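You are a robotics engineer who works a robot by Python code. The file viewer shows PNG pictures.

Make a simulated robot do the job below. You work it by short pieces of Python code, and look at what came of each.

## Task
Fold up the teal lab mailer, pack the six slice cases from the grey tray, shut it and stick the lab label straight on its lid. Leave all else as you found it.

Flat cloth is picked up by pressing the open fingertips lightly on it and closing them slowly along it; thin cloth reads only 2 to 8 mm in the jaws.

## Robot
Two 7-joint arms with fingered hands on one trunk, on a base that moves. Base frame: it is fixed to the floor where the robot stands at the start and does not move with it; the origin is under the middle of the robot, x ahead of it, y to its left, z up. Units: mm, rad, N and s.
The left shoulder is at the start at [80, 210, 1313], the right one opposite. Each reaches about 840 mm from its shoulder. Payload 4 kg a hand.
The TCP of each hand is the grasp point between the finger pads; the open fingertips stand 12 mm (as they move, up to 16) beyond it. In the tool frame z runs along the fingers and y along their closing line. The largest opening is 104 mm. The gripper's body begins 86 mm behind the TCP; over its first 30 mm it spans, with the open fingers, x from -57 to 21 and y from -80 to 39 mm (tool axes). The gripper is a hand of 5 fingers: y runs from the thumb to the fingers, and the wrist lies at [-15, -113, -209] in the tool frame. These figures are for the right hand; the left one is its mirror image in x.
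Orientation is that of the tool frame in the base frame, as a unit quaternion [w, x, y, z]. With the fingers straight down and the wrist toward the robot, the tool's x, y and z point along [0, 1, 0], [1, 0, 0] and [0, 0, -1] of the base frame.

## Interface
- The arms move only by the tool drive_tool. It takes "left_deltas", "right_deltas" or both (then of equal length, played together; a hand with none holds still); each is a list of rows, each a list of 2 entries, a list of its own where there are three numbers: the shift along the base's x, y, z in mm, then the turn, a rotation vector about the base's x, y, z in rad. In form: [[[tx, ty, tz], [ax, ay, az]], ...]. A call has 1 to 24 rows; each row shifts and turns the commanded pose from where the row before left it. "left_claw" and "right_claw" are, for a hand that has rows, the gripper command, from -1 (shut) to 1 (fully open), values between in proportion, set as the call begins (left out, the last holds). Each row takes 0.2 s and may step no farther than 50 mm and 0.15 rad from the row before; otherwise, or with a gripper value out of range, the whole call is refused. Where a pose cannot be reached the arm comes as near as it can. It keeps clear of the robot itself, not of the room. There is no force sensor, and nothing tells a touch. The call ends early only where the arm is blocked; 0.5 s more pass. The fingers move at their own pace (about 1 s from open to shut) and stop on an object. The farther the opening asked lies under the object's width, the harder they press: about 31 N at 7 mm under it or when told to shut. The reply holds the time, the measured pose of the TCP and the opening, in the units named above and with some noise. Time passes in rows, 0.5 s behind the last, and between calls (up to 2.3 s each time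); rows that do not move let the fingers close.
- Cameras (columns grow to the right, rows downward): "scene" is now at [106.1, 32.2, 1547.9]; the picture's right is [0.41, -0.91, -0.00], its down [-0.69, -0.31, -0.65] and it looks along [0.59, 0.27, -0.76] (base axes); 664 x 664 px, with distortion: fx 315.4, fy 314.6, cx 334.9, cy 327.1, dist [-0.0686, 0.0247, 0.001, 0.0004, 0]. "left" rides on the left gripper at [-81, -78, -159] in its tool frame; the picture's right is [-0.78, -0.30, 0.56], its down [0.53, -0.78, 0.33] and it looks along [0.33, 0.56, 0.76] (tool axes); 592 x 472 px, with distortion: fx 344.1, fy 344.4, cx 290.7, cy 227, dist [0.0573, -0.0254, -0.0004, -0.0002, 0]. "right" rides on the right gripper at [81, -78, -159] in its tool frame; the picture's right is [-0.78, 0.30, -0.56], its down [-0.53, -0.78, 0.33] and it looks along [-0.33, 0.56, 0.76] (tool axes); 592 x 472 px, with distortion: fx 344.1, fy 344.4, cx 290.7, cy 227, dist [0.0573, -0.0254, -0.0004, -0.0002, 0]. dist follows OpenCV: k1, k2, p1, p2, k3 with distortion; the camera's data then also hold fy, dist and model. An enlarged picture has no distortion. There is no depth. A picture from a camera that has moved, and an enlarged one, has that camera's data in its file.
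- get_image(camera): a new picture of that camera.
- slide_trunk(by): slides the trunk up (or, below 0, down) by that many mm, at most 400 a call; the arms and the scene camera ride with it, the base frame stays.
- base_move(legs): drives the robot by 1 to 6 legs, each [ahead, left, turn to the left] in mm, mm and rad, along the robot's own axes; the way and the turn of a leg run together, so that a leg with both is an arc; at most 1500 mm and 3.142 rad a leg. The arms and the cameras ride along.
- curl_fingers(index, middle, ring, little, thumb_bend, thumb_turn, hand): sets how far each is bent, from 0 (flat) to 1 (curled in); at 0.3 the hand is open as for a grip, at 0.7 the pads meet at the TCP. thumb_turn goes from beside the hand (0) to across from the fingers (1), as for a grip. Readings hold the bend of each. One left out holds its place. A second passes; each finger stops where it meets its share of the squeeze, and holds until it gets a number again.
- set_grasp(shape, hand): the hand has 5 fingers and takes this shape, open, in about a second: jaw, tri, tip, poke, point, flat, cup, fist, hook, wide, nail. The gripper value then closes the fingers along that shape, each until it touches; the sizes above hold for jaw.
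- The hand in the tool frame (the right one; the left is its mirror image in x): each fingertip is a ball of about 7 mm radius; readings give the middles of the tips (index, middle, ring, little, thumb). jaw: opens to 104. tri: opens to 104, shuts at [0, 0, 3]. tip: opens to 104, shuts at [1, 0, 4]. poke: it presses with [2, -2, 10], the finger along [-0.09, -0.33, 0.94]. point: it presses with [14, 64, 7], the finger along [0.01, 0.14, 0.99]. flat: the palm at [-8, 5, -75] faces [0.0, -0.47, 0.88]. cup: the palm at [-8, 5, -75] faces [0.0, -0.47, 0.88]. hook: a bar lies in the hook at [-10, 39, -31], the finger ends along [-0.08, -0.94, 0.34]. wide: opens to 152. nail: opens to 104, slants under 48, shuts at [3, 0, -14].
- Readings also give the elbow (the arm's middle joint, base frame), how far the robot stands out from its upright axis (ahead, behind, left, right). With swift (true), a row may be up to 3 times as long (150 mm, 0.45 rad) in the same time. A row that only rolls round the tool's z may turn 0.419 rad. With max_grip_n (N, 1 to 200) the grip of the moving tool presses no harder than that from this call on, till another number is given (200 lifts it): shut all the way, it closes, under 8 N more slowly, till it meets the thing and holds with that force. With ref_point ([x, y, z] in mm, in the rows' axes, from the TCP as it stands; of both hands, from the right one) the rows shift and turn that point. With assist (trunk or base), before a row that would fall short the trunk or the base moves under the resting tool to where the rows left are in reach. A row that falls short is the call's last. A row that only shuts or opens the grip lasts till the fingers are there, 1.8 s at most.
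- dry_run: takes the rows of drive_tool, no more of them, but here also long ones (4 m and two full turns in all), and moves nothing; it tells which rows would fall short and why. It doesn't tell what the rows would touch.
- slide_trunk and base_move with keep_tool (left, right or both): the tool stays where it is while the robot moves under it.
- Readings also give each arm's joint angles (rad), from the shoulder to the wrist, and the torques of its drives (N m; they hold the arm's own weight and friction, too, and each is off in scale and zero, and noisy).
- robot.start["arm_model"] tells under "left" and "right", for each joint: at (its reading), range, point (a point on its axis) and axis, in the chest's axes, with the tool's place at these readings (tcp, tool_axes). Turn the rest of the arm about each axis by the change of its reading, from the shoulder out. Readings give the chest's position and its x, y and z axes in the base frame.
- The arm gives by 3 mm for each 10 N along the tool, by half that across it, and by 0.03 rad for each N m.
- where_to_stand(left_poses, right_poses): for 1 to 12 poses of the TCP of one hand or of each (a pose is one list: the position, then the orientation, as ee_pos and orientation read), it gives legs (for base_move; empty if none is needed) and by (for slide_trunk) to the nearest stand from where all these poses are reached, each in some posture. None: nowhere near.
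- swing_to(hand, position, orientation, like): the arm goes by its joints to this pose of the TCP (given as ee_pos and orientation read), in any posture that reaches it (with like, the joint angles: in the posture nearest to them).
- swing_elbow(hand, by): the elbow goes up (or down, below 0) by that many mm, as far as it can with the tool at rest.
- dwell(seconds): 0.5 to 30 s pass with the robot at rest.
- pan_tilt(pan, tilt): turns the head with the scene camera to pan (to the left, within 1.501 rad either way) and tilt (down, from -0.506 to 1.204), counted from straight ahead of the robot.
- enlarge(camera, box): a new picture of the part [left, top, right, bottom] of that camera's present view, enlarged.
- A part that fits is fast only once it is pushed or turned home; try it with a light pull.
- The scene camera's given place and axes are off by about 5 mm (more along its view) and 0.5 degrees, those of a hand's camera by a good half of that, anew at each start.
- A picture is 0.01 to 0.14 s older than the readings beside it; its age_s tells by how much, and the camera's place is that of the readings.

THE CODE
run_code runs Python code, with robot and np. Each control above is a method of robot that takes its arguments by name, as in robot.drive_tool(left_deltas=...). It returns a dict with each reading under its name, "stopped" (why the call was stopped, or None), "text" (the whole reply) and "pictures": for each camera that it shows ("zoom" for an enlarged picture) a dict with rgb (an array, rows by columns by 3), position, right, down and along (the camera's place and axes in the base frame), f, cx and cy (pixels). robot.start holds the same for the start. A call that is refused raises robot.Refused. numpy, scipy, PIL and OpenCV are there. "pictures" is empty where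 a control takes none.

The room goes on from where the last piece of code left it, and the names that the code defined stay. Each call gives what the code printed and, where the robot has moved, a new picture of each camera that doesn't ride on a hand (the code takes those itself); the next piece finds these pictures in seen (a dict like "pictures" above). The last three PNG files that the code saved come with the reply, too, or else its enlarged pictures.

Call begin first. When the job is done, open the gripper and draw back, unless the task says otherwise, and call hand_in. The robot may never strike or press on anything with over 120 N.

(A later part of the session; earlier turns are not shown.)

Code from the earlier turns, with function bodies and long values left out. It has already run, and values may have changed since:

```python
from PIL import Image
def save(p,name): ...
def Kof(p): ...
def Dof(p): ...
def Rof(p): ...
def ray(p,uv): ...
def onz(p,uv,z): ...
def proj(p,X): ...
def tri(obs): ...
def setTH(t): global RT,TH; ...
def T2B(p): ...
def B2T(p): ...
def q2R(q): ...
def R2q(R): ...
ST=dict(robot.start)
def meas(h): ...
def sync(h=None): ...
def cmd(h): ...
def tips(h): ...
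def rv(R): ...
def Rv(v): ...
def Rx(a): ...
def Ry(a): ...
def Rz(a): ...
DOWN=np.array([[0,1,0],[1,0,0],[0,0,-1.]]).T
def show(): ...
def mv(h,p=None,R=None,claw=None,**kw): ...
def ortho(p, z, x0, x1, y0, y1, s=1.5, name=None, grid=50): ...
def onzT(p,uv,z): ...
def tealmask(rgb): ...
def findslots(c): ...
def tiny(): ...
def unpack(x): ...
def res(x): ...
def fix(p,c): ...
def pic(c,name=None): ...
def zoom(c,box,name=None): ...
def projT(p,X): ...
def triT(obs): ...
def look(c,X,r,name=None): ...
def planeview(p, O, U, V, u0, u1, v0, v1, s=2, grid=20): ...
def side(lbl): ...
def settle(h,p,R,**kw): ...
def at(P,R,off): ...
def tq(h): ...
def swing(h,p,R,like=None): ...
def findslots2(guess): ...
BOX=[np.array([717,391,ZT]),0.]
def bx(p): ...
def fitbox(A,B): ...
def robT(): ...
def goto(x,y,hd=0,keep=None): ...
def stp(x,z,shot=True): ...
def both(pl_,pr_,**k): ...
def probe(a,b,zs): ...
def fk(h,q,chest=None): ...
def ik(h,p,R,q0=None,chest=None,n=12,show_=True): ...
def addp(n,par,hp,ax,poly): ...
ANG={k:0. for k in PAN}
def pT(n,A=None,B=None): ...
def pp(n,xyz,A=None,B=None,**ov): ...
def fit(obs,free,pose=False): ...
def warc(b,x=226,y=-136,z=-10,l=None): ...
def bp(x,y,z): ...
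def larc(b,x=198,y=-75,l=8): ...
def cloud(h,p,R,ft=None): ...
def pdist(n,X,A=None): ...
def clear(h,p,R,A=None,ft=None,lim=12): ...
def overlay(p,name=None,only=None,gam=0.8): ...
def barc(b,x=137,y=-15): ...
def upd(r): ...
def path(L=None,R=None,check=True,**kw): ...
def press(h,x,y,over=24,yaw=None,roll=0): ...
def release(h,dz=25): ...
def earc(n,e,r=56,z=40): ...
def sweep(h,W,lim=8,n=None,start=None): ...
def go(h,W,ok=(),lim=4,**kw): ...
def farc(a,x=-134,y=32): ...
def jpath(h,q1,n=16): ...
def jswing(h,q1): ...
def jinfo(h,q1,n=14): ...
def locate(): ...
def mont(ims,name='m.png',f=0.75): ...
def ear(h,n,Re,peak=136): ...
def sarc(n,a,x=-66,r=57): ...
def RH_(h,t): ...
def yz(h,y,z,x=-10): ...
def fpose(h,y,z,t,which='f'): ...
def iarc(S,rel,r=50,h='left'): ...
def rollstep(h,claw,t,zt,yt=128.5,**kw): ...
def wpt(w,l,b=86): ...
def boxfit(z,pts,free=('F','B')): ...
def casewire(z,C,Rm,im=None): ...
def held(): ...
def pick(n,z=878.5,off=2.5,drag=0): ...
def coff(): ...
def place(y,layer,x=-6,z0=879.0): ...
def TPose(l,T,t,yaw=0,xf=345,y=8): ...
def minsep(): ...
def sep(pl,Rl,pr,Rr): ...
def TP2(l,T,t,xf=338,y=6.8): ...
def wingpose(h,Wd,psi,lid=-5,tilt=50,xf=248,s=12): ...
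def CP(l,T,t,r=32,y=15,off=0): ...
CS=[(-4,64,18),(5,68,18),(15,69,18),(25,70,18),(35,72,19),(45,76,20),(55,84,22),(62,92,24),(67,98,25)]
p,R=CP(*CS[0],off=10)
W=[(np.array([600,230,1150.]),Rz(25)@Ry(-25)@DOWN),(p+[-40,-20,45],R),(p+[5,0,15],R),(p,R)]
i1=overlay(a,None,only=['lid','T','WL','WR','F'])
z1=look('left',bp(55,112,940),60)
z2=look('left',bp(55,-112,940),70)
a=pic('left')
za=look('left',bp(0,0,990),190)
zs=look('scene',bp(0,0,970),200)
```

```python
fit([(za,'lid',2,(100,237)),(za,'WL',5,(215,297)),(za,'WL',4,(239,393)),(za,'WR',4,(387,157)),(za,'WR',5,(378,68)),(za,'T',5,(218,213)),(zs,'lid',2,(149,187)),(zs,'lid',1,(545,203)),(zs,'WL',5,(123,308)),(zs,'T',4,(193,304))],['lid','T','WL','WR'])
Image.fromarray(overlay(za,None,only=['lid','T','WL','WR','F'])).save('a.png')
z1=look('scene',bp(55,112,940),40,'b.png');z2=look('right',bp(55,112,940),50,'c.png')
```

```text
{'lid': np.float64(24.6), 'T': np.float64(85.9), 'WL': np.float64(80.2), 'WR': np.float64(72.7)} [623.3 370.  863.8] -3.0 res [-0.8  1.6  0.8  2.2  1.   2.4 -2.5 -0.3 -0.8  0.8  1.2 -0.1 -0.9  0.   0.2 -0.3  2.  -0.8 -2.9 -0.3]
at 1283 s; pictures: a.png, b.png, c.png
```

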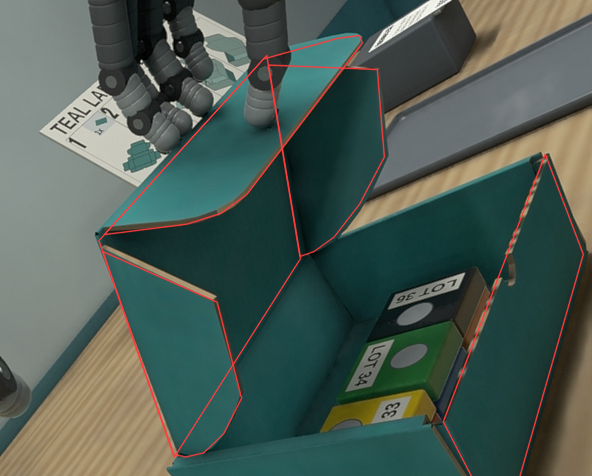

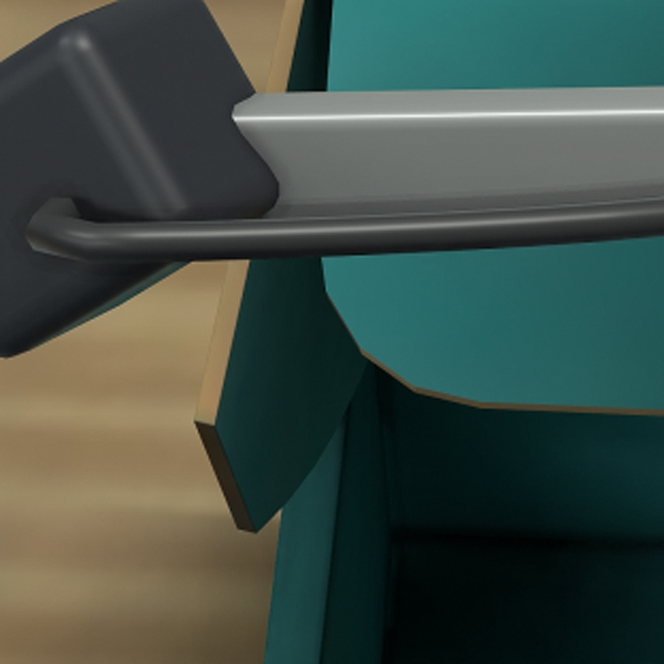

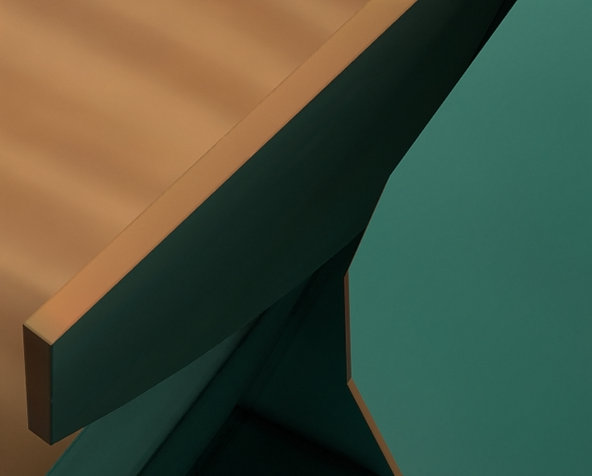

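```python
p,R=cmd('right')
mv('right',p+[10,0,45],R,step=10,quiet=True)
path(R=[(p+[-30,-60,60],Rz(15)@Ry(-20)@DOWN),(np.array([540,215,1080.]),Rz(35)@Ry(-20)@DOWN)],rclaw=-1,quiet=True)
upd(robot.set_grasp(shape='point',hand='left'));sync('left')
ANG.update(lid=15,T=64,WL=77,WR=78)
zs=look('scene',bp(0,0,970),200,'zs.png');za=look('left',bp(0,0,990),190);zb=look('right',bp(0,0,990),190)
mont([overlay(za,None,only=['lid','T','WL','WR','F']),overlay(zb,None,only=['lid','T','WL','WR','F'])])
Image.fromarray(overlay(zs,None,only=['lid','T','WL','WR','F'])).save('zs.png');show()
```

```text
left pos [ 567.4  661.1 1040.6] err [0. 0. 0.] rot err [0. 0. 0.] w 0.1 q [ 1.65  0.95 -1.6   1.72  2.09 -0.96 -1.27]
right pos [ 539.3  213.4 1079.4] err [-0.7 -1.6 -0.6] rot err [-0.002  0.003 -0.008] w 0.3 q [ 1.61  0.69 -1.34  2.18  1.18 -1.23 -0.33]
at 1292 s; pictures: scene, m.png, zs.png
```

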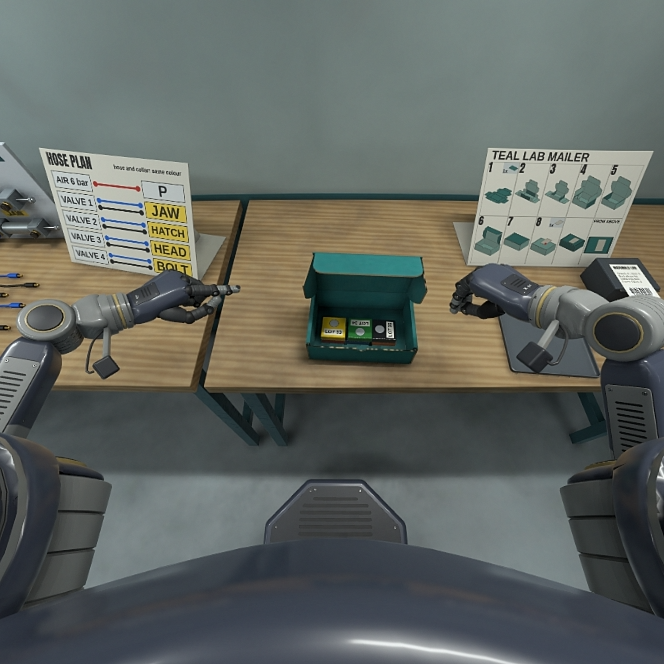

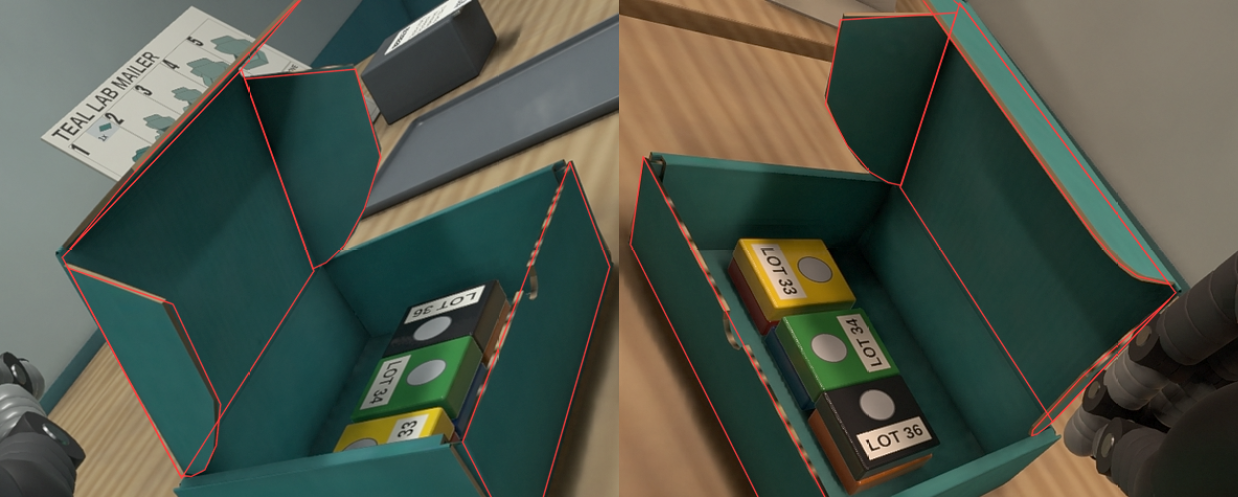

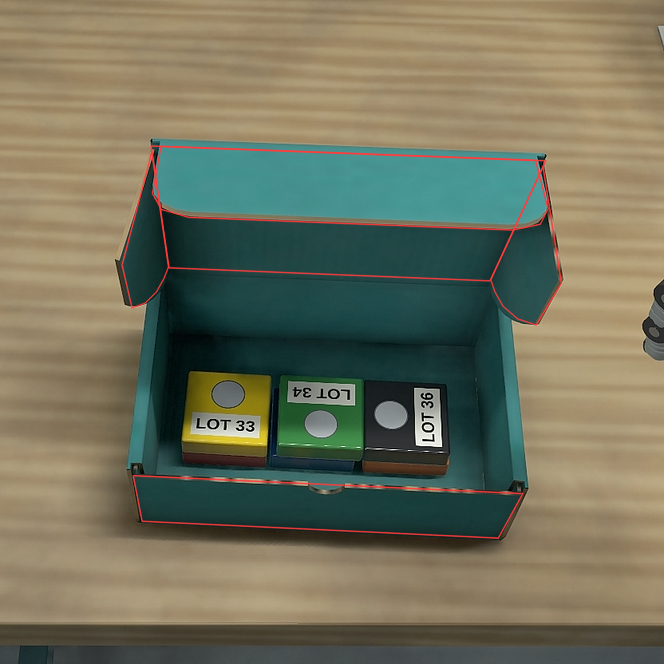

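```python
ANG.update(lid=14,WL=75)
mv('right',*cmd('right'),quiet=True)
ftR=np.array(ST['right_fingertips']);print(ftR.round().tolist())
RR=Rz(20)@Ry(-12)@DOWN;low=(ftR@RR.T)[:,2].min()-7;pR=bp(-14,-42,899)-[0,0,low]
W=[(pR+[-65,-110,95],RR),(pR+[-60,5,90],RR),(pR+[-5,5,50],RR),(pR+[0,0,6],RR)]
print(sweep('right',W,lim=15))
go('right',W,step=25)
settle('right',pR+[0,0,6],RR)
mv('right',pR+[0,0,-12],RR,step=5,quiet=True);show()
SL_=[(65,24),(85,24),(105,28),(120,34),(135,38)]
WPL=[wingpose('left',*s_,lid=14,tilt=45,xf=244,s=13) for s_ in SL_]
q=None
for w in WPL:
    print(w[3],clear('left',w[0],w[1],w[2],lim=15),sep(w[0],w[1],pR,RR));q=ik('left',w[0],w[1],q0=q,n=1)
```

```text
[[7.0, 3.0, 3.0], [-10.0, 2.0, 3.0], [-28.0, 4.0, -0.0], [-43.0, 5.0, -12.0], [-1.0, 5.0, -1.0]]
{}
left pos [ 567.1  663.2 1041.3] err [-0.3  2.1  0.7] rot err [ 0.002 -0.    -0.001] w 0.1 q [ 1.64  0.95 -1.6   1.72  2.09 -0.96 -1.27]
right pos [607.1 328.3 905.6] err [ 0.  -0.5  9. ] rot err [-0.    -0.009 -0.002] w 0.3 q [ 1.22  0.22 -1.56  1.8   0.2  -0.93  0.04]
i {'WL:i': 0} (137, 'cam', 'cam')
left cost 0.69 err 0.0 [ 1.39  0.85 -2.17  1.82 -1.17 -0.32  1.92] elbow [ 220.  871. 1100.]
i {'WL:i': 0} (124, 'cam', 'cam')
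left cost 0.69 err 0.0 [ 1.35  0.86 -2.2   1.85 -1.12 -0.4   1.88] elbow [ 232.  872. 1104.]
i {'WL:i': 0} (119, 'i', 'i')
left cost 0.63 err 0.0 [ 1.37  0.8  -2.15  1.83 -1.12 -0.26  1.82] elbow [ 224.  860. 1089.]
i {'WL:i': 0} (107, 'i', 'i')
left cost 0.48 err 0.0 [ 1.4   0.7  -2.03  1.77 -0.32 -0.02  0.94] elbow [ 213.  840. 1068.]
i {'WL:i': 0} (97, 'i', 'i')
left cost 0.35 err 0.0 [ 1.28  0.77 -1.98  1.72  0.12  0.03  0.59] elbow [ 240.  851. 1082.]
at 1298 s; pictures: scene
```

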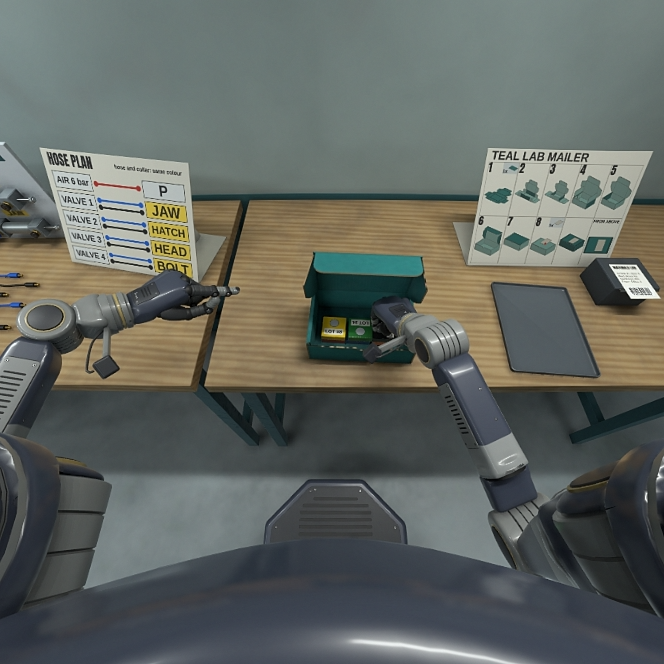

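```python
SL_=[(62,50),(85,50),(105,50),(120,50),(135,50)]
WPL=[wingpose('left',*s_,lid=14,tilt=42,xf=244,s=13) for s_ in SL_]
for w in WPL: print(w[3],clear('left',w[0],w[1],w[2],lim=15),sep(w[0],w[1],pR,RR))
WL_=[w[:2] for w in WPL]
go('left',[(WL_[0][0]+[-10,30,0],WL_[0][1]),WL_[0]],lim=2)
path(L=WL_[1:],step=6,quiet=True);show()
ANG.update(WL=135);a=pic('left');b=pic('right')
mont([overlay(a,None,only=['lid','T','WL','F']),overlay(b,None,only=['lid','T','WL','F'])])
```

```text
i {'WL:i': 0} (154, 'i', 'i')
i {'WL:i': 0} (136, 'i', 'i')
i {'WL:i': 0} (119, 'i', 'i')
i {'WL:i': 0} (107, 'i', 'i')
i {'WL:i': 0} (97, 'i', 'i')
left pos [630.  494.8 983.7] err [-0.3  1.4  2. ] rot err [-0.005  0.    -0.003] w 0.1 q [ 1.23  0.66 -1.66  1.6   1.9  -0.51 -1.3 ]
right pos [607.1 328.3 905.6] err [ 0.  -0.5  9. ] rot err [-0.    -0.009 -0.002] w 0.3 q [ 1.23  0.22 -1.56  1.8   0.2  -0.93  0.04]
at 1302 s; pictures: scene, m.png
```

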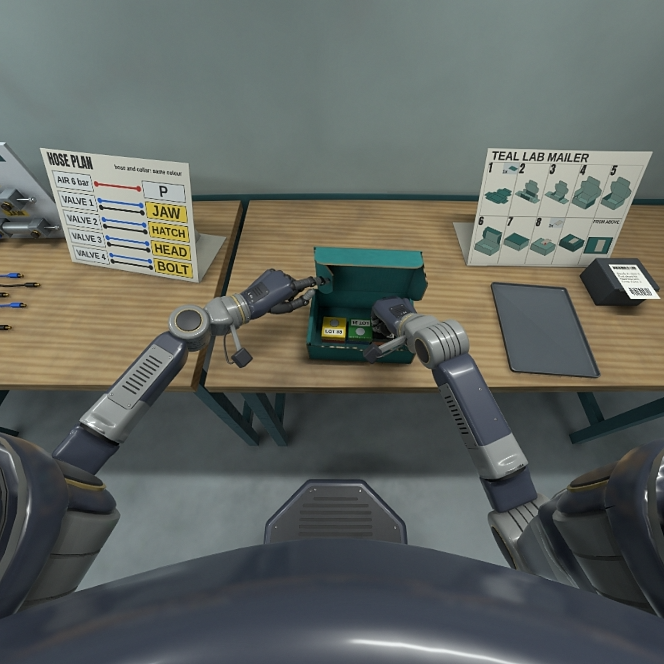

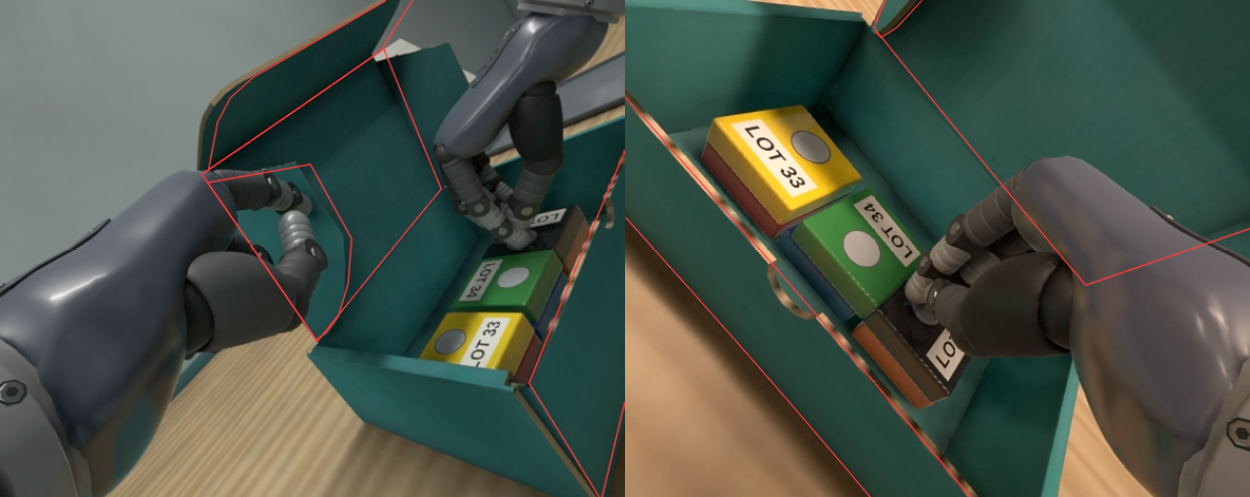

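```python
w=wingpose('left',138,50,lid=9,tilt=42,xf=244,s=13)[:2]
path(L=[w],step=4,quiet=True)
ANG.update(WL=135,lid=7);a=pic('left');i1=overlay(a,None,only=['lid','T','WL','F'])
path(L=[WL_[2],WL_[1],WL_[0],(WL_[0][0]+[-20,25,0],WL_[0][1])],step=8,quiet=True)
ANG.update(WL=88,lid=12)
zs=look('scene',bp(30,100,1000),100,'zs.png');a=pic('left')
mont([i1,overlay(a,None,only=['lid','T','WL','F'])])
Image.fromarray(overlay(zs,None,only=['lid','T','WL','WR','F'])).save('zs.png')
```

```text
at 1308 s; pictures: scene, m.png, zs.png
```

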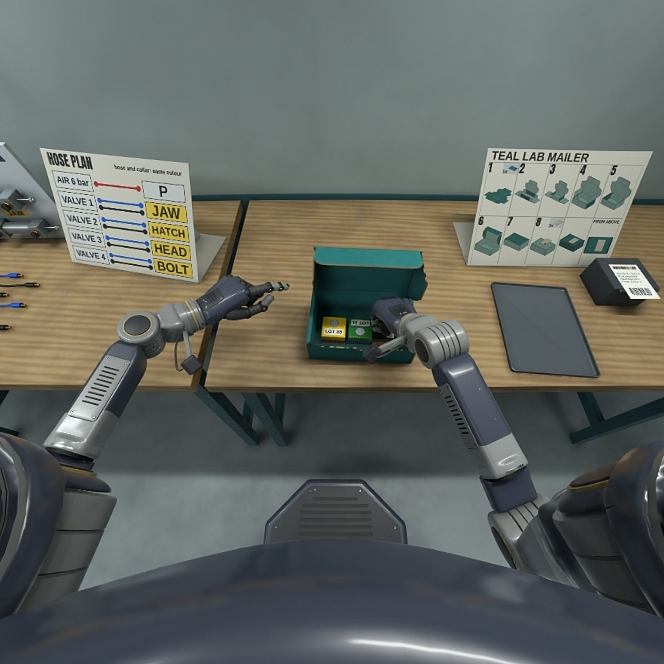

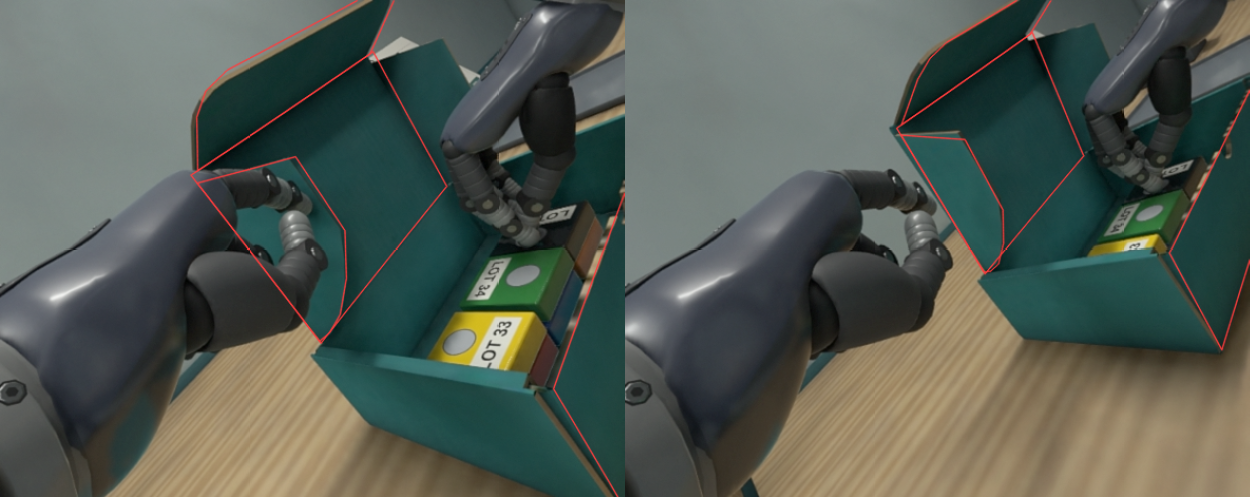

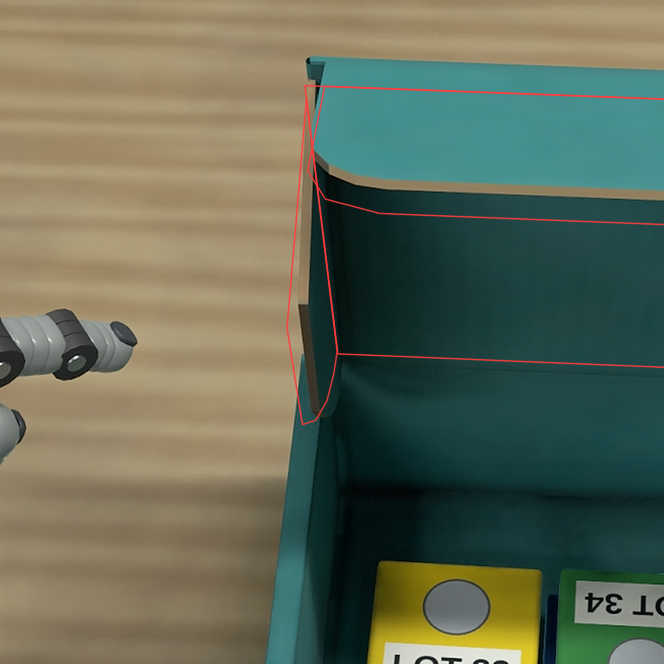

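```python
ANG.update(WL=91,lid=9.5,T=63)
mv('right',pR+[0,0,10],RR,step=8,quiet=True)
go('right',[(pR+[-5,5,55],RR),(pR+[-60,5,90],RR),(pR+[-65,-120,100],Rz(35)@Ry(-25)@DOWN),(np.array([570,170,1000.]),Rz(47)@Ry(-42)@DOWN)])
upd(robot.set_grasp(shape='point',hand='right'));sync('right')
upd(robot.set_grasp(shape='jaw',hand='left'));sync('left')
mv('left',np.array([545,570,1020.]),Rz(-40)@Ry(-22)@DOWN,claw=-1,quiet=True);mv('left',*cmd('left'),quiet=True);mv('left',*cmd('left'),quiet=True)
ftL=np.array(ST['left_fingertips']);print(ftL.round().tolist())
RL=Rz(-28)@Ry(-12)@DOWN;low=(ftL@RL.T)[:,2].min()-7;pL=bp(-14,50,899)-[0,0,low]
W=[(pL+[-65,110,95],RL),(pL+[-60,-5,90],RL),(pL+[-5,-5,50],RL),(pL+[0,0,6],RL)]
print(sweep('left',W,lim=15))
go('left',W,step=25)
settle('left',pL+[0,0,6],RL)
mv('left',pL+[0,0,-12],RL,step=5,quiet=True);show()
SR_=[(64,50,9.5),(85,50,9.5),(105,50,9),(120,50,7),(134,50,5)]
WPR=[wingpose('right',a_,b_,lid=c_,tilt=42,xf=244,s=13) for a_,b_,c_ in SR_]
for w in WPR: print(w[3],clear('right',w[0],w[1],w[2],lim=15),sep(pL,RL,w[0],w[1]))
```

```text
[[-7.0, 4.0, 4.0], [11.0, 3.0, 4.0], [27.0, 4.0, -0.0], [43.0, 6.0, -12.0], [1.0, -8.0, 3.0]]
{'WL:palm': 4, 'WL:l': 8}
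Traceback (most recent call last):
  File "code165", line 11, in <module>
    go('left',W,step=25)
    ~~^^^^^^^^^^^^^^^^^^
  File "code74", line 14, in go
    if bad: raise RuntimeError('clearance %s %s'%(h,bad))
            ^^^^^^^^^^^^^^^^^^^^^^^^^^^^^^^^^^^^^^^^^^^^^
RuntimeError: clearance left {'WL:palm': 4}
at 1319 s; pictures: scene
```

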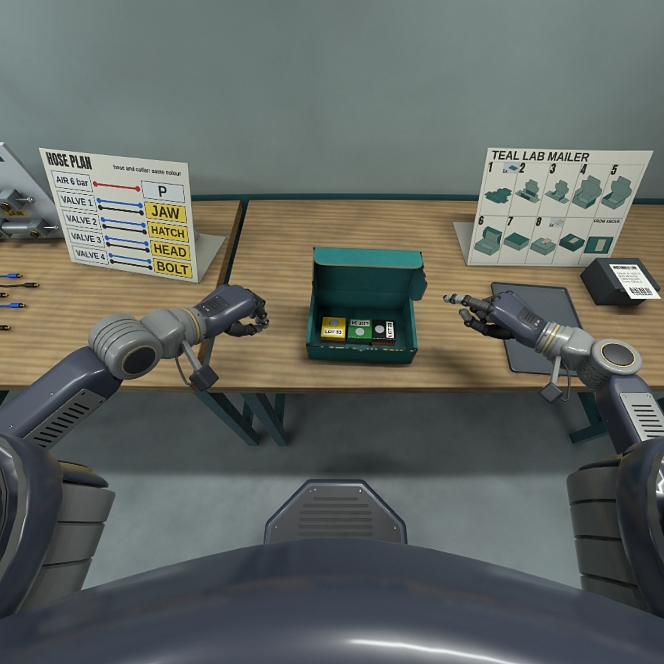

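```python
RL=Rz(-22)@Ry(-16)@DOWN;low=(ftL@RL.T)[:,2].min()-7;pL=bp(-18,44,899)-[0,0,low]
W=[(pL+[-65,110,95],RL),(pL+[-60,-12,90],RL),(pL+[-8,-12,50],RL),(pL+[0,0,6],RL)]
print(sweep('left',W,lim=15))
go('left',W,step=25)
settle('left',pL+[0,0,6],RL)
mv('left',pL+[0,0,-11],RL,step=5,quiet=True);show()
SR_=[(64,50,9.5),(85,50,9.5),(105,50,9),(120,50,7),(133,50,5)]
WPR=[wingpose('right',a_,b_,lid=c_,tilt=42,xf=244,s=13) for a_,b_,c_ in SR_]
for w in WPR: print(w[3],clear('right',w[0],w[1],w[2],lim=15),sep(pL,RL,w[0],w[1]))
WR_=[w[:2] for w in WPR]
go('right',[(WR_[0][0]+[-10,-30,0],WR_[0][1]),WR_[0]],lim=2)
path(R=WR_[1:],step=6,quiet=True);show()
ANG.update(WR=132,lid=4);b=pic('right');i1=overlay(b,None,only=['lid','T','WR','F'])
path(R=[WR_[2],WR_[1],WR_[0],(WR_[0][0]+[-20,-25,0],WR_[0][1])],step=8,quiet=True)
ANG.update(WR=88,lid=7)
zs=look('scene',bp(30,-100,1000),100);b=pic('right')
mont([i1,overlay(b,None,only=['lid','T','WR','F'])])
Image.fromarray(overlay(zs,None,only=['lid','T','WL','WR','F'])).save('zs.png')
```

```text
{'WL:l': 11, 'WL:palm': 10}
left pos [610.1 414.4 905.6] err [ 2.5 -0.4  5.8] rot err [-0.004 -0.003 -0.002] w 0.0 q [ 0.63  0.38 -1.44  1.68 -0.1  -0.91  0.62]
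right pos [569.9 169.1 997.2] err [-0.9 -0.1 -0.6] rot err [-0.001  0.002  0.002] w 96.3 q [ 1.8   0.81 -1.72  1.62  2.18 -0.91 -1.51]
i {'WR:i': 0} (160, 'i', 'i')
i {'WR:i': 0} (143, 'i', 'i')
i {'WR:i': 0} (126, 'i', 'i')
i {'WR:i': 0} (116, 'i', 'i')
i {'WR:i': 0} (110, 'i', 'i')
left pos [610.4 414.3 905.6] err [ 2.8 -0.6  5.8] rot err [ 0.001 -0.004  0.001] w 0.0 q [ 0.63  0.38 -1.44  1.68 -0.1  -0.91  0.62]
right pos [627.7 244.3 985.7] err [-1.2 -0.5 -0.1] rot err [ 0.008 -0.003  0.003] w 96.3 q [ 1.5   0.75 -1.69  1.57  2.12 -0.68 -1.46]
at 1333 s; pictures: scene, m.png, zs.png
```

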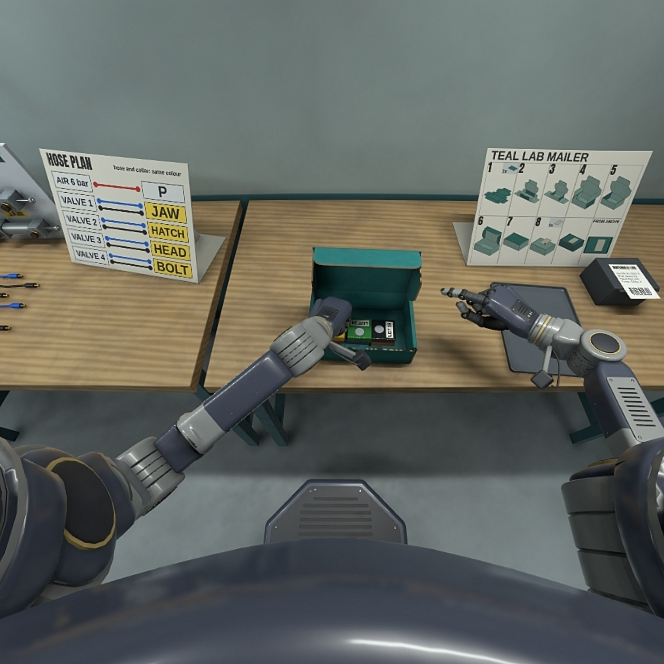

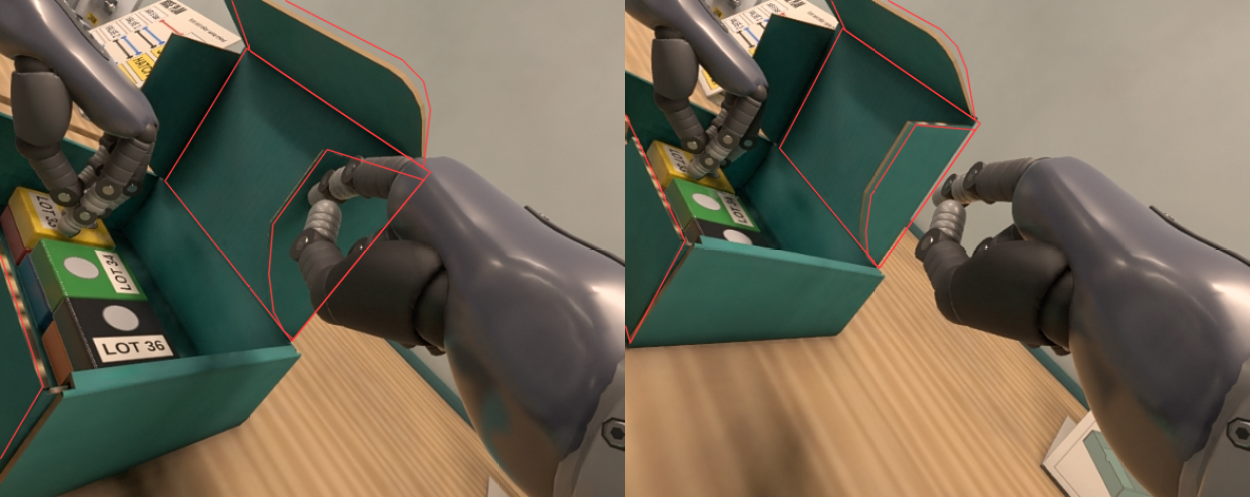

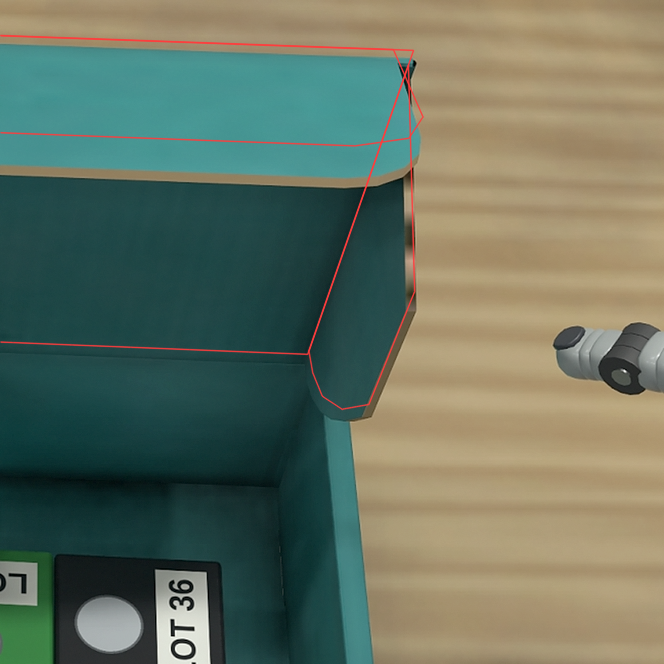

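```python
ANG.update(WR=90,WL=90,lid=9.5,T=66)
mv('left',pL+[0,0,10],RL,step=8,quiet=True)
go('left',[(pL+[-8,-12,50],RL),(pL+[-60,-12,90],RL),(pL+[-65,120,100],Rz(-35)@Ry(-22)@DOWN),(np.array([580,650,1020.]),Rz(-60)@Ry(-35)@DOWN)])
mv('left',*cmd('left'),claw=1,quiet=True)
upd(robot.set_grasp(shape='jaw',hand='right'));sync('right')
mv('right',np.array([590,200,1140.]),Rz(25)@Ry(-25)@DOWN,claw=-0.23,quiet=True)
zs=look('scene',bp(0,0,970),200,'zs.png');za=look('left',bp(0,0,990),190)
Image.fromarray(overlay(zs,None,only=['lid','T','WL','WR','F'])).save('zs.png')
Image.fromarray(overlay(za,None,only=['lid','T','WL','WR','F'])).save('za.png')
FT=np.array(ST['right_fingertips']);print(FT);show()
```

```text
[[  5.4  26.5   3.6]
 [-11.2  26.9   3.7]
 [-28.4  28.2   0.6]
 [-43.   29.1 -12.4]
 [ -0.5 -27.5   3.3]]
left pos [ 582.1  650.9 1019.4] err [ 2.1  0.9 -0.6] rot err [ 0.003  0.001 -0.005] w 103.0 q [ 1.52  1.   -1.64  1.59  2.22 -0.95 -1.4 ]
right pos [ 591.6  200.5 1137.8] err [ 1.6  0.5 -2.2] rot err [-0.004  0.001 -0.004] w 40.1 q [ 1.53  1.65 -1.66  2.15  1.18 -0.41  0.46]
at 1342 s; pictures: scene, zs.png, za.png
```

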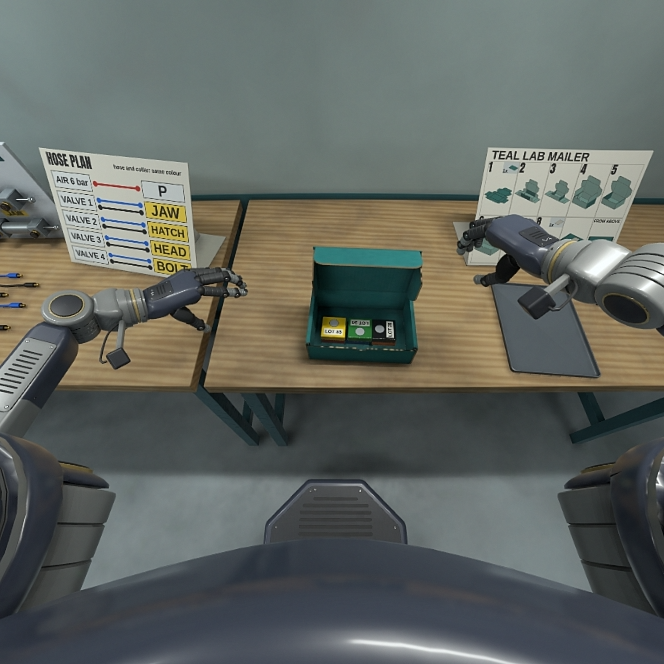

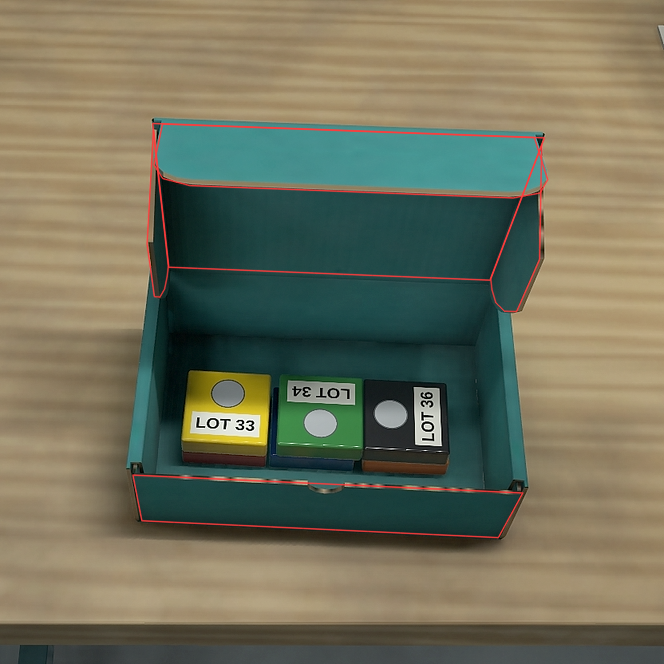

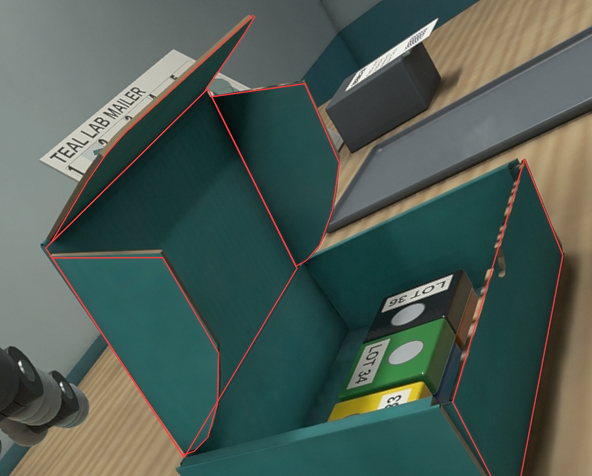

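```python
CS=[(9.5,66,18),(17,69,18),(26,70,18),(35,72,19),(45,76,20),(55,84,22),(62,92,24),(67,98,25)]
p,R=CP(*CS[0],off=10)
W=[(p+[-30,-100,50],Rz(8)@Ry(-20)@DOWN),(p+[-10,-10,40],R),(p,R)]
r=path(R=W+[CP(*c) for c in CS],dry=True,step=45,check=False) 
go('right',W);settle('right',p,R)
path(R=[CP(*c) for c in CS[:4]],step=7,quiet=True);show()
ANG.update(lid=35,T=72)
za=look('left',bp(0,0,990),190)
Image.fromarray(overlay(za,None,only=['lid','T','WL','WR','F'])).save('za.png')
```

```text
15 every row is in reach
right fingertips at the last pose, as now bent (base frame): [[400.0, 596.0, 991.0], [406.0, 580.0, 991.0], [411.0, 564.0, 995.0], [412.0, 549.0, 1006.0], [355.0, 574.0, 968.0]]
left pos [ 581.3  651.3 1019.3] err [ 1.3  1.3 -0.7] rot err [ 0.003  0.001 -0.005] w 103.0 q [ 1.52  1.   -1.64  1.6   2.22 -0.95 -1.4 ]
right pos [ 613.6  387.2 1072.3] err [0.4 1.2 1.9] rot err [ 0.005 -0.004 -0.001] w 40.5 q [ 0.4   1.48 -1.76  1.99  0.43 -1.56  1.73]
at 1349 s; pictures: scene, za.png
```

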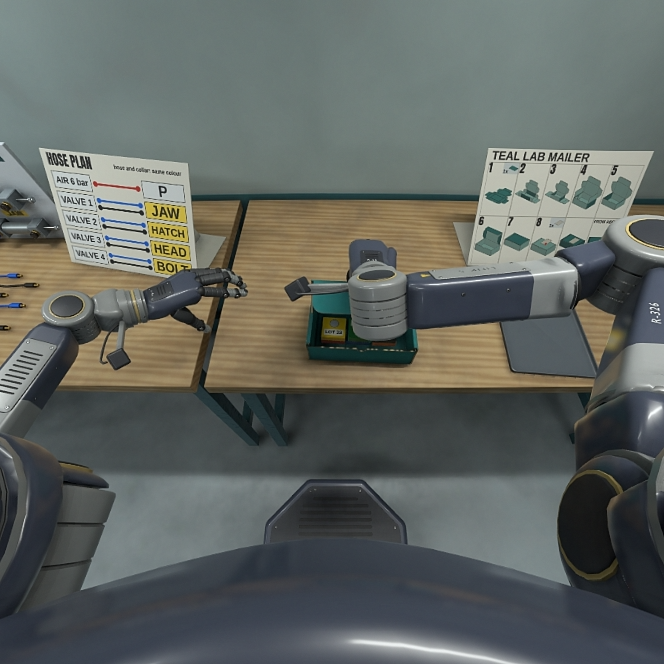

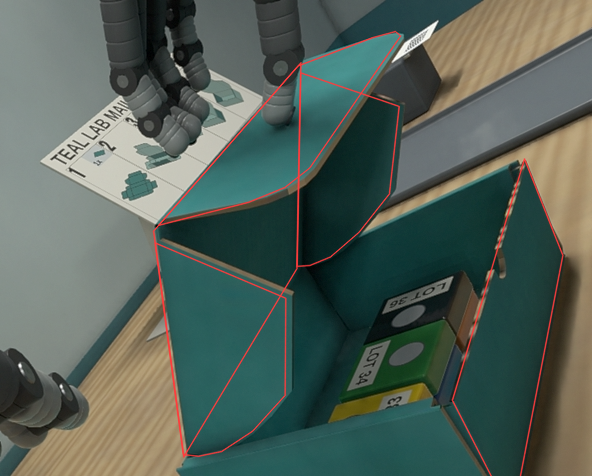

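```python
path(R=[CP(42,75,20)],step=6,quiet=True);ANG.update(lid=42,T=75)
for yaw in(-90,-86,-82):
  for t in (15,22):
    RB=Rz(yaw)@Ry(-t)@DOWN;pB=bp(95,28,903)
    for k in range(3):
        X,r,nm=cloud('left',pB,RB);d=pdist('B',X,ANG)-r;pB=pB-Rz(BOX[1])[:,0]*(d.min()-1.0)
    print(yaw,t,pB.round(),clear('left',pB,RB,lim=15),sep(pB,RB,*cmd('right')),sep(pB,RB,*CP(67,98,25)));ik('left',pB,RB,n=1)
```

```text
-90 15 [719. 393. 903.] {'B:i': 3, 'B:t': 1, 'lid:i': 3, 'lid:t': 1, 'lid:cam': 13, 'BL:t': 14, 'WL:t': 8, 'WL:cam': 13, 'ML:t': 13, 'IL:t': 13} (91, 'palm', 'i') (88, 'palm', 'm')
left cost 0.55 err 0.1 [ 0.01  1.11 -1.11  0.35  1.95 -1.15 -1.62] elbow [ 463.  662. 1150.]
-90 22 [720. 393. 903.] {'base:t': 15, 'B:i': 4, 'B:t': 1, 'lid:i': 4, 'lid:t': 1, 'BL:t': 10, 'WL:t': 5, 'SL:t': 13, 'ML:t': 11, 'IL:t': 11, 'table:t': 11} (94, 'palm', 'i') (91, 'palm', 'm')
left cost 0.83 err 0.1 [-0.    1.08 -1.    0.25  2.01 -1.21 -1.76] elbow [ 459.  657. 1143.]
-86 15 [724. 393. 903.] {'B:i': 11, 'B:t': 1, 'lid:i': 11, 'lid:t': 1, 'lid:cam': 7, 'BL:t': 14, 'WL:t': 8, 'WL:cam': 7, 'ML:t': 14, 'IL:t': 14} (86, 'cam', 'i') (87, 'cam', 'i')
left cost 0.34 err 0.0 [ 0.05  1.08 -1.09  0.43  1.89 -1.09 -1.53] elbow [ 457.  671. 1142.]
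-86 22 [725. 393. 903.] {'B:i': 12, 'B:t': 1, 'lid:i': 12, 'lid:t': 1, 'BL:t': 11, 'WL:t': 5, 'SL:t': 13, 'ML:t': 11, 'IL:t': 11, 'table:t': 11} (97, 'palm', 'i') (95, 'palm', 'm')
left cost 0.47 err 0.0 [ 0.05  1.04 -0.99  0.36  1.96 -1.13 -1.67] elbow [ 452.  669. 1132.]
-82 15 [728. 392. 903.] {'B:t': 1, 'lid:t': 1, 'lid:cam': -1, 'T:cam': 9, 'BL:t': 14, 'WL:t': 8, 'WL:cam': -1, 'ML:t': 14, 'IL:t': 14} (79, 'cam', 'i') (80, 'cam', 'i')
left cost 0.22 err 0.0 [ 0.08  1.05 -1.06  0.5   1.82 -1.03 -1.45] elbow [ 451.  678. 1134.]
-82 22 [730. 392. 903.] {'B:t': 1, 'lid:t': 1, 'lid:cam': 13, 'BL:t': 11, 'WL:t': 6, 'WL:cam': 13, 'SL:t': 14, 'ML:t': 11, 'IL:t': 11, 'table:t': 11} (98, 'cam', 'i') (94, 'cam', 'i')
left cost 0.29 err 0.0 [ 0.08  1.   -0.95  0.45  1.89 -1.06 -1.59] elbow [ 444.  676. 1122.]
at 1350 s; pictures: scene
```

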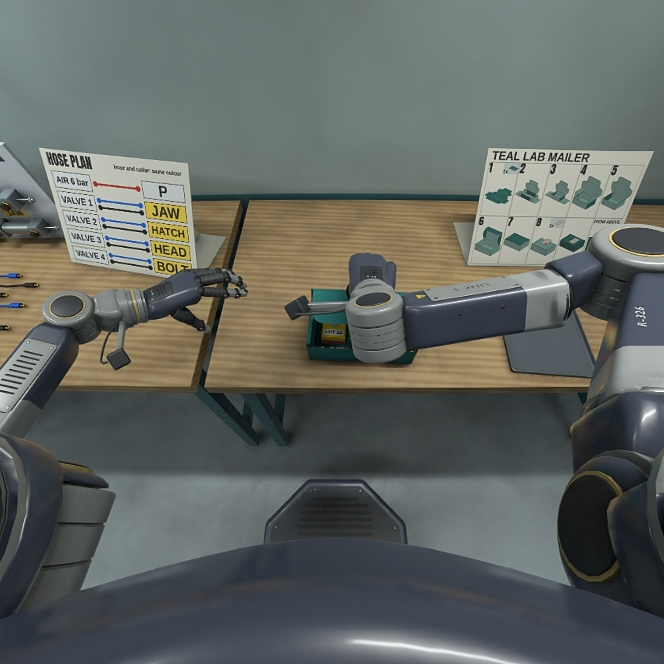

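```python
RB=Rz(-90)@Ry(-19)@DOWN;pB=bp(95,34,906)
for k in range(3):
    X,r,nm=cloud('left',pB,RB);d=pdist('B',X,ANG)-r;pB=pB-Rz(BOX[1])[:,0]*(d.min()-1.0)
print(pB,clear('left',pB,RB,lim=18))
WB=[(np.array([690,640,990.]),Rz(-80)@Ry(-25)@DOWN),(pB+[18,150,25],RB),(pB+[12,0,5],RB),(pB,RB)]
print(sweep('left',WB,lim=12))
r=path(L=WB,dry=True,step=45,check=False)
```

```text
[720.139 398.901 906.   ] {'B:i': 4, 'B:t': 1, 'lid:i': 4, 'lid:t': 1, 'BL:t': 7, 'WL:t': 3, 'SL:t': 10, 'ML:t': 8, 'IL:t': 8, 'table:t': 17}
{'B:i': 4, 'B:t': 1, 'lid:i': 4, 'lid:t': 1, 'BL:t': 7, 'WL:t': 3, 'SL:t': 10, 'ML:t': 8, 'IL:t': 8}
12 every row is in reach
left fingertips at the last pose, as now bent (base frame): [[525.0, 597.0, 919.0], [542.0, 601.0, 920.0], [558.0, 607.0, 925.0], [568.0, 621.0, 942.0], [489.0, 699.0, 885.0]]
at 1350 s; pictures: scene
```

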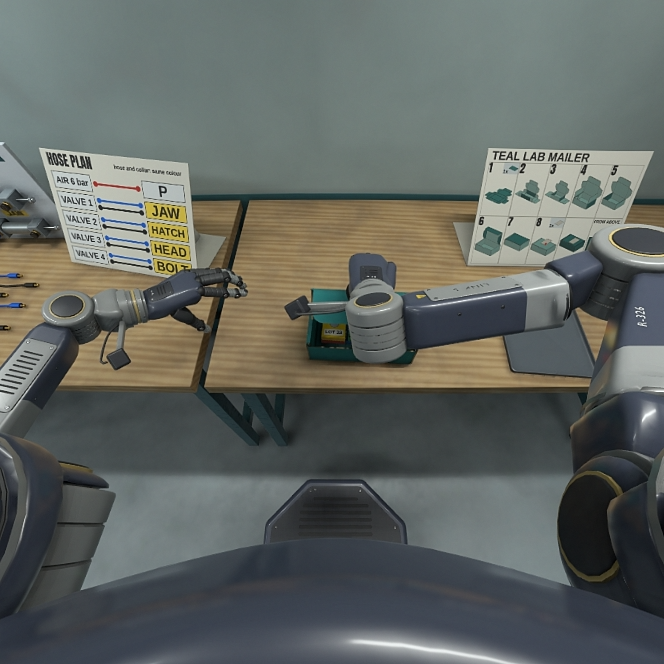

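```python
pB=pB+[0,-6,0]
WB=[(np.array([690,640,990.]),Rz(-80)@Ry(-25)@DOWN),(pB+[18,150,25],RB),(pB+[12,0,5],RB),(pB+[3,0,0],RB)]
go('left',WB,lim=0,step=25);sync('left');mv('left',pB,RB,step=3,quiet=True);show()
path(R=[CP(48,78,21),CP(55,85,22),CP(59,90,23)],step=5,quiet=True);show()
ANG.update(lid=58,T=89)
a=pic('left');b=pic('right')
mont([overlay(a,None,only=['lid','T','WL','B','F']),overlay(b,None,only=['lid','T','WL','F'])]);print(np.array(ST['right_fingertips']))
```

```text
left pos [721.5 393.7 904.8] err [ 1.3  0.8 -1.2] rot err [0.004 0.001 0.002] w 103.0 q [ 0.05  1.14 -1.37  0.33  2.29 -1.14 -1.71]
right pos [ 596.3  385.5 1055.9] err [-2.7 -1.3  1.7] rot err [ 0.007 -0.006 -0.008] w 38.9 q [ 0.39  1.43 -1.82  2.03  0.35 -1.61  1.8 ]
left pos [721.5 393.7 904.8] err [ 1.3  0.8 -1.2] rot err [0.004 0.003 0.001] w 103.0 q [ 0.05  1.14 -1.41  0.33  2.33 -1.13 -1.71]
right pos [ 577.   387.1 1008.4] err [-0.4 -0.9  2.4] rot err [ 0.006 -0.003 -0.002] w 39.1 q [ 0.36  1.31 -2.01  2.02  0.13 -1.66  1.93]
[[  5.4  26.5   3.6]
 [-11.2  26.9   3.7]
 [-28.4  28.2   0.6]
 [-43.   29.1 -12.4]
 [  0.  -27.7   3.4]]
at 1358 s; pictures: scene, m.png
```

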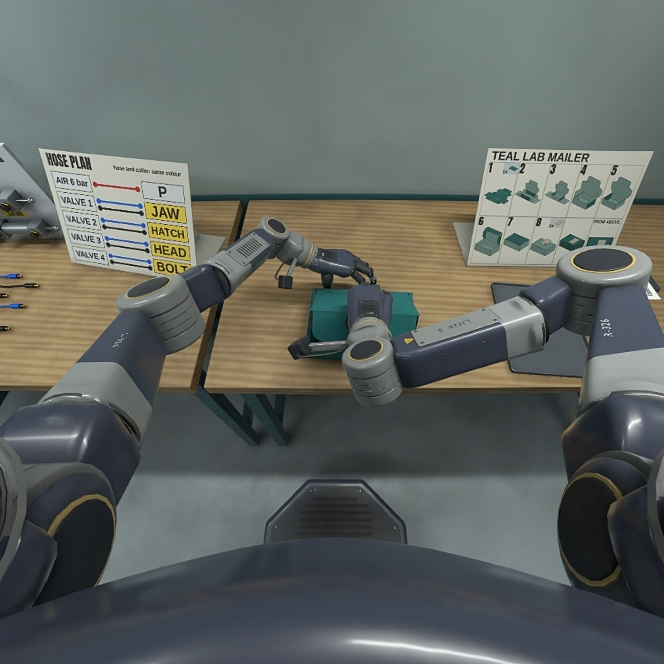

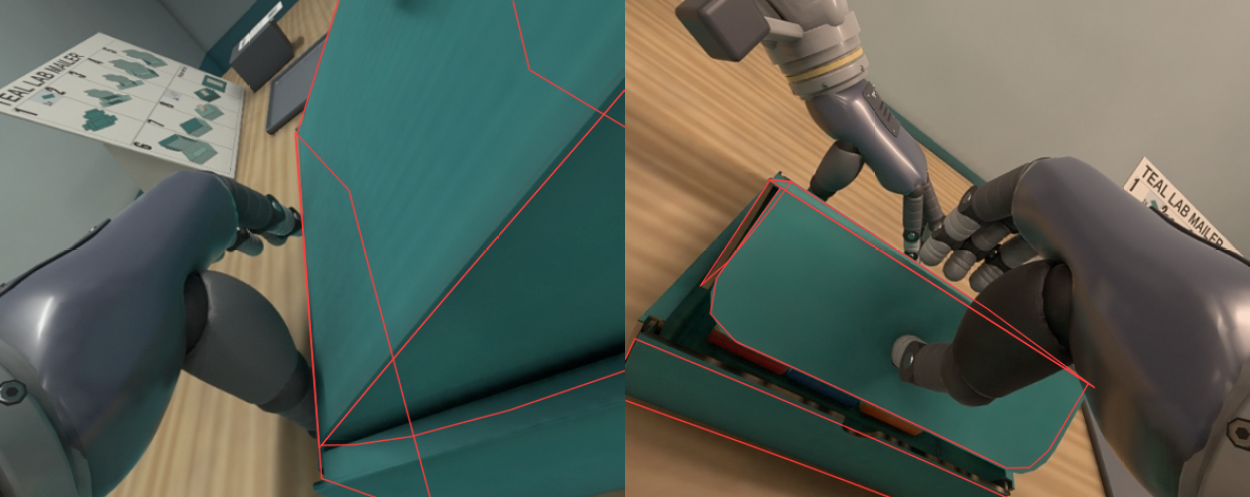

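```python
zb=zoom('right',[0,160,450,472],'zb.png')
Image.fromarray(overlay(zb,None,only=['lid','T','WL','F'])).save('zb2.png')
zs=look('scene',bp(0,0,950),170,'zs.png')
```

```text
at 1358 s; pictures: zb.png, zb2.png, zs.png
```

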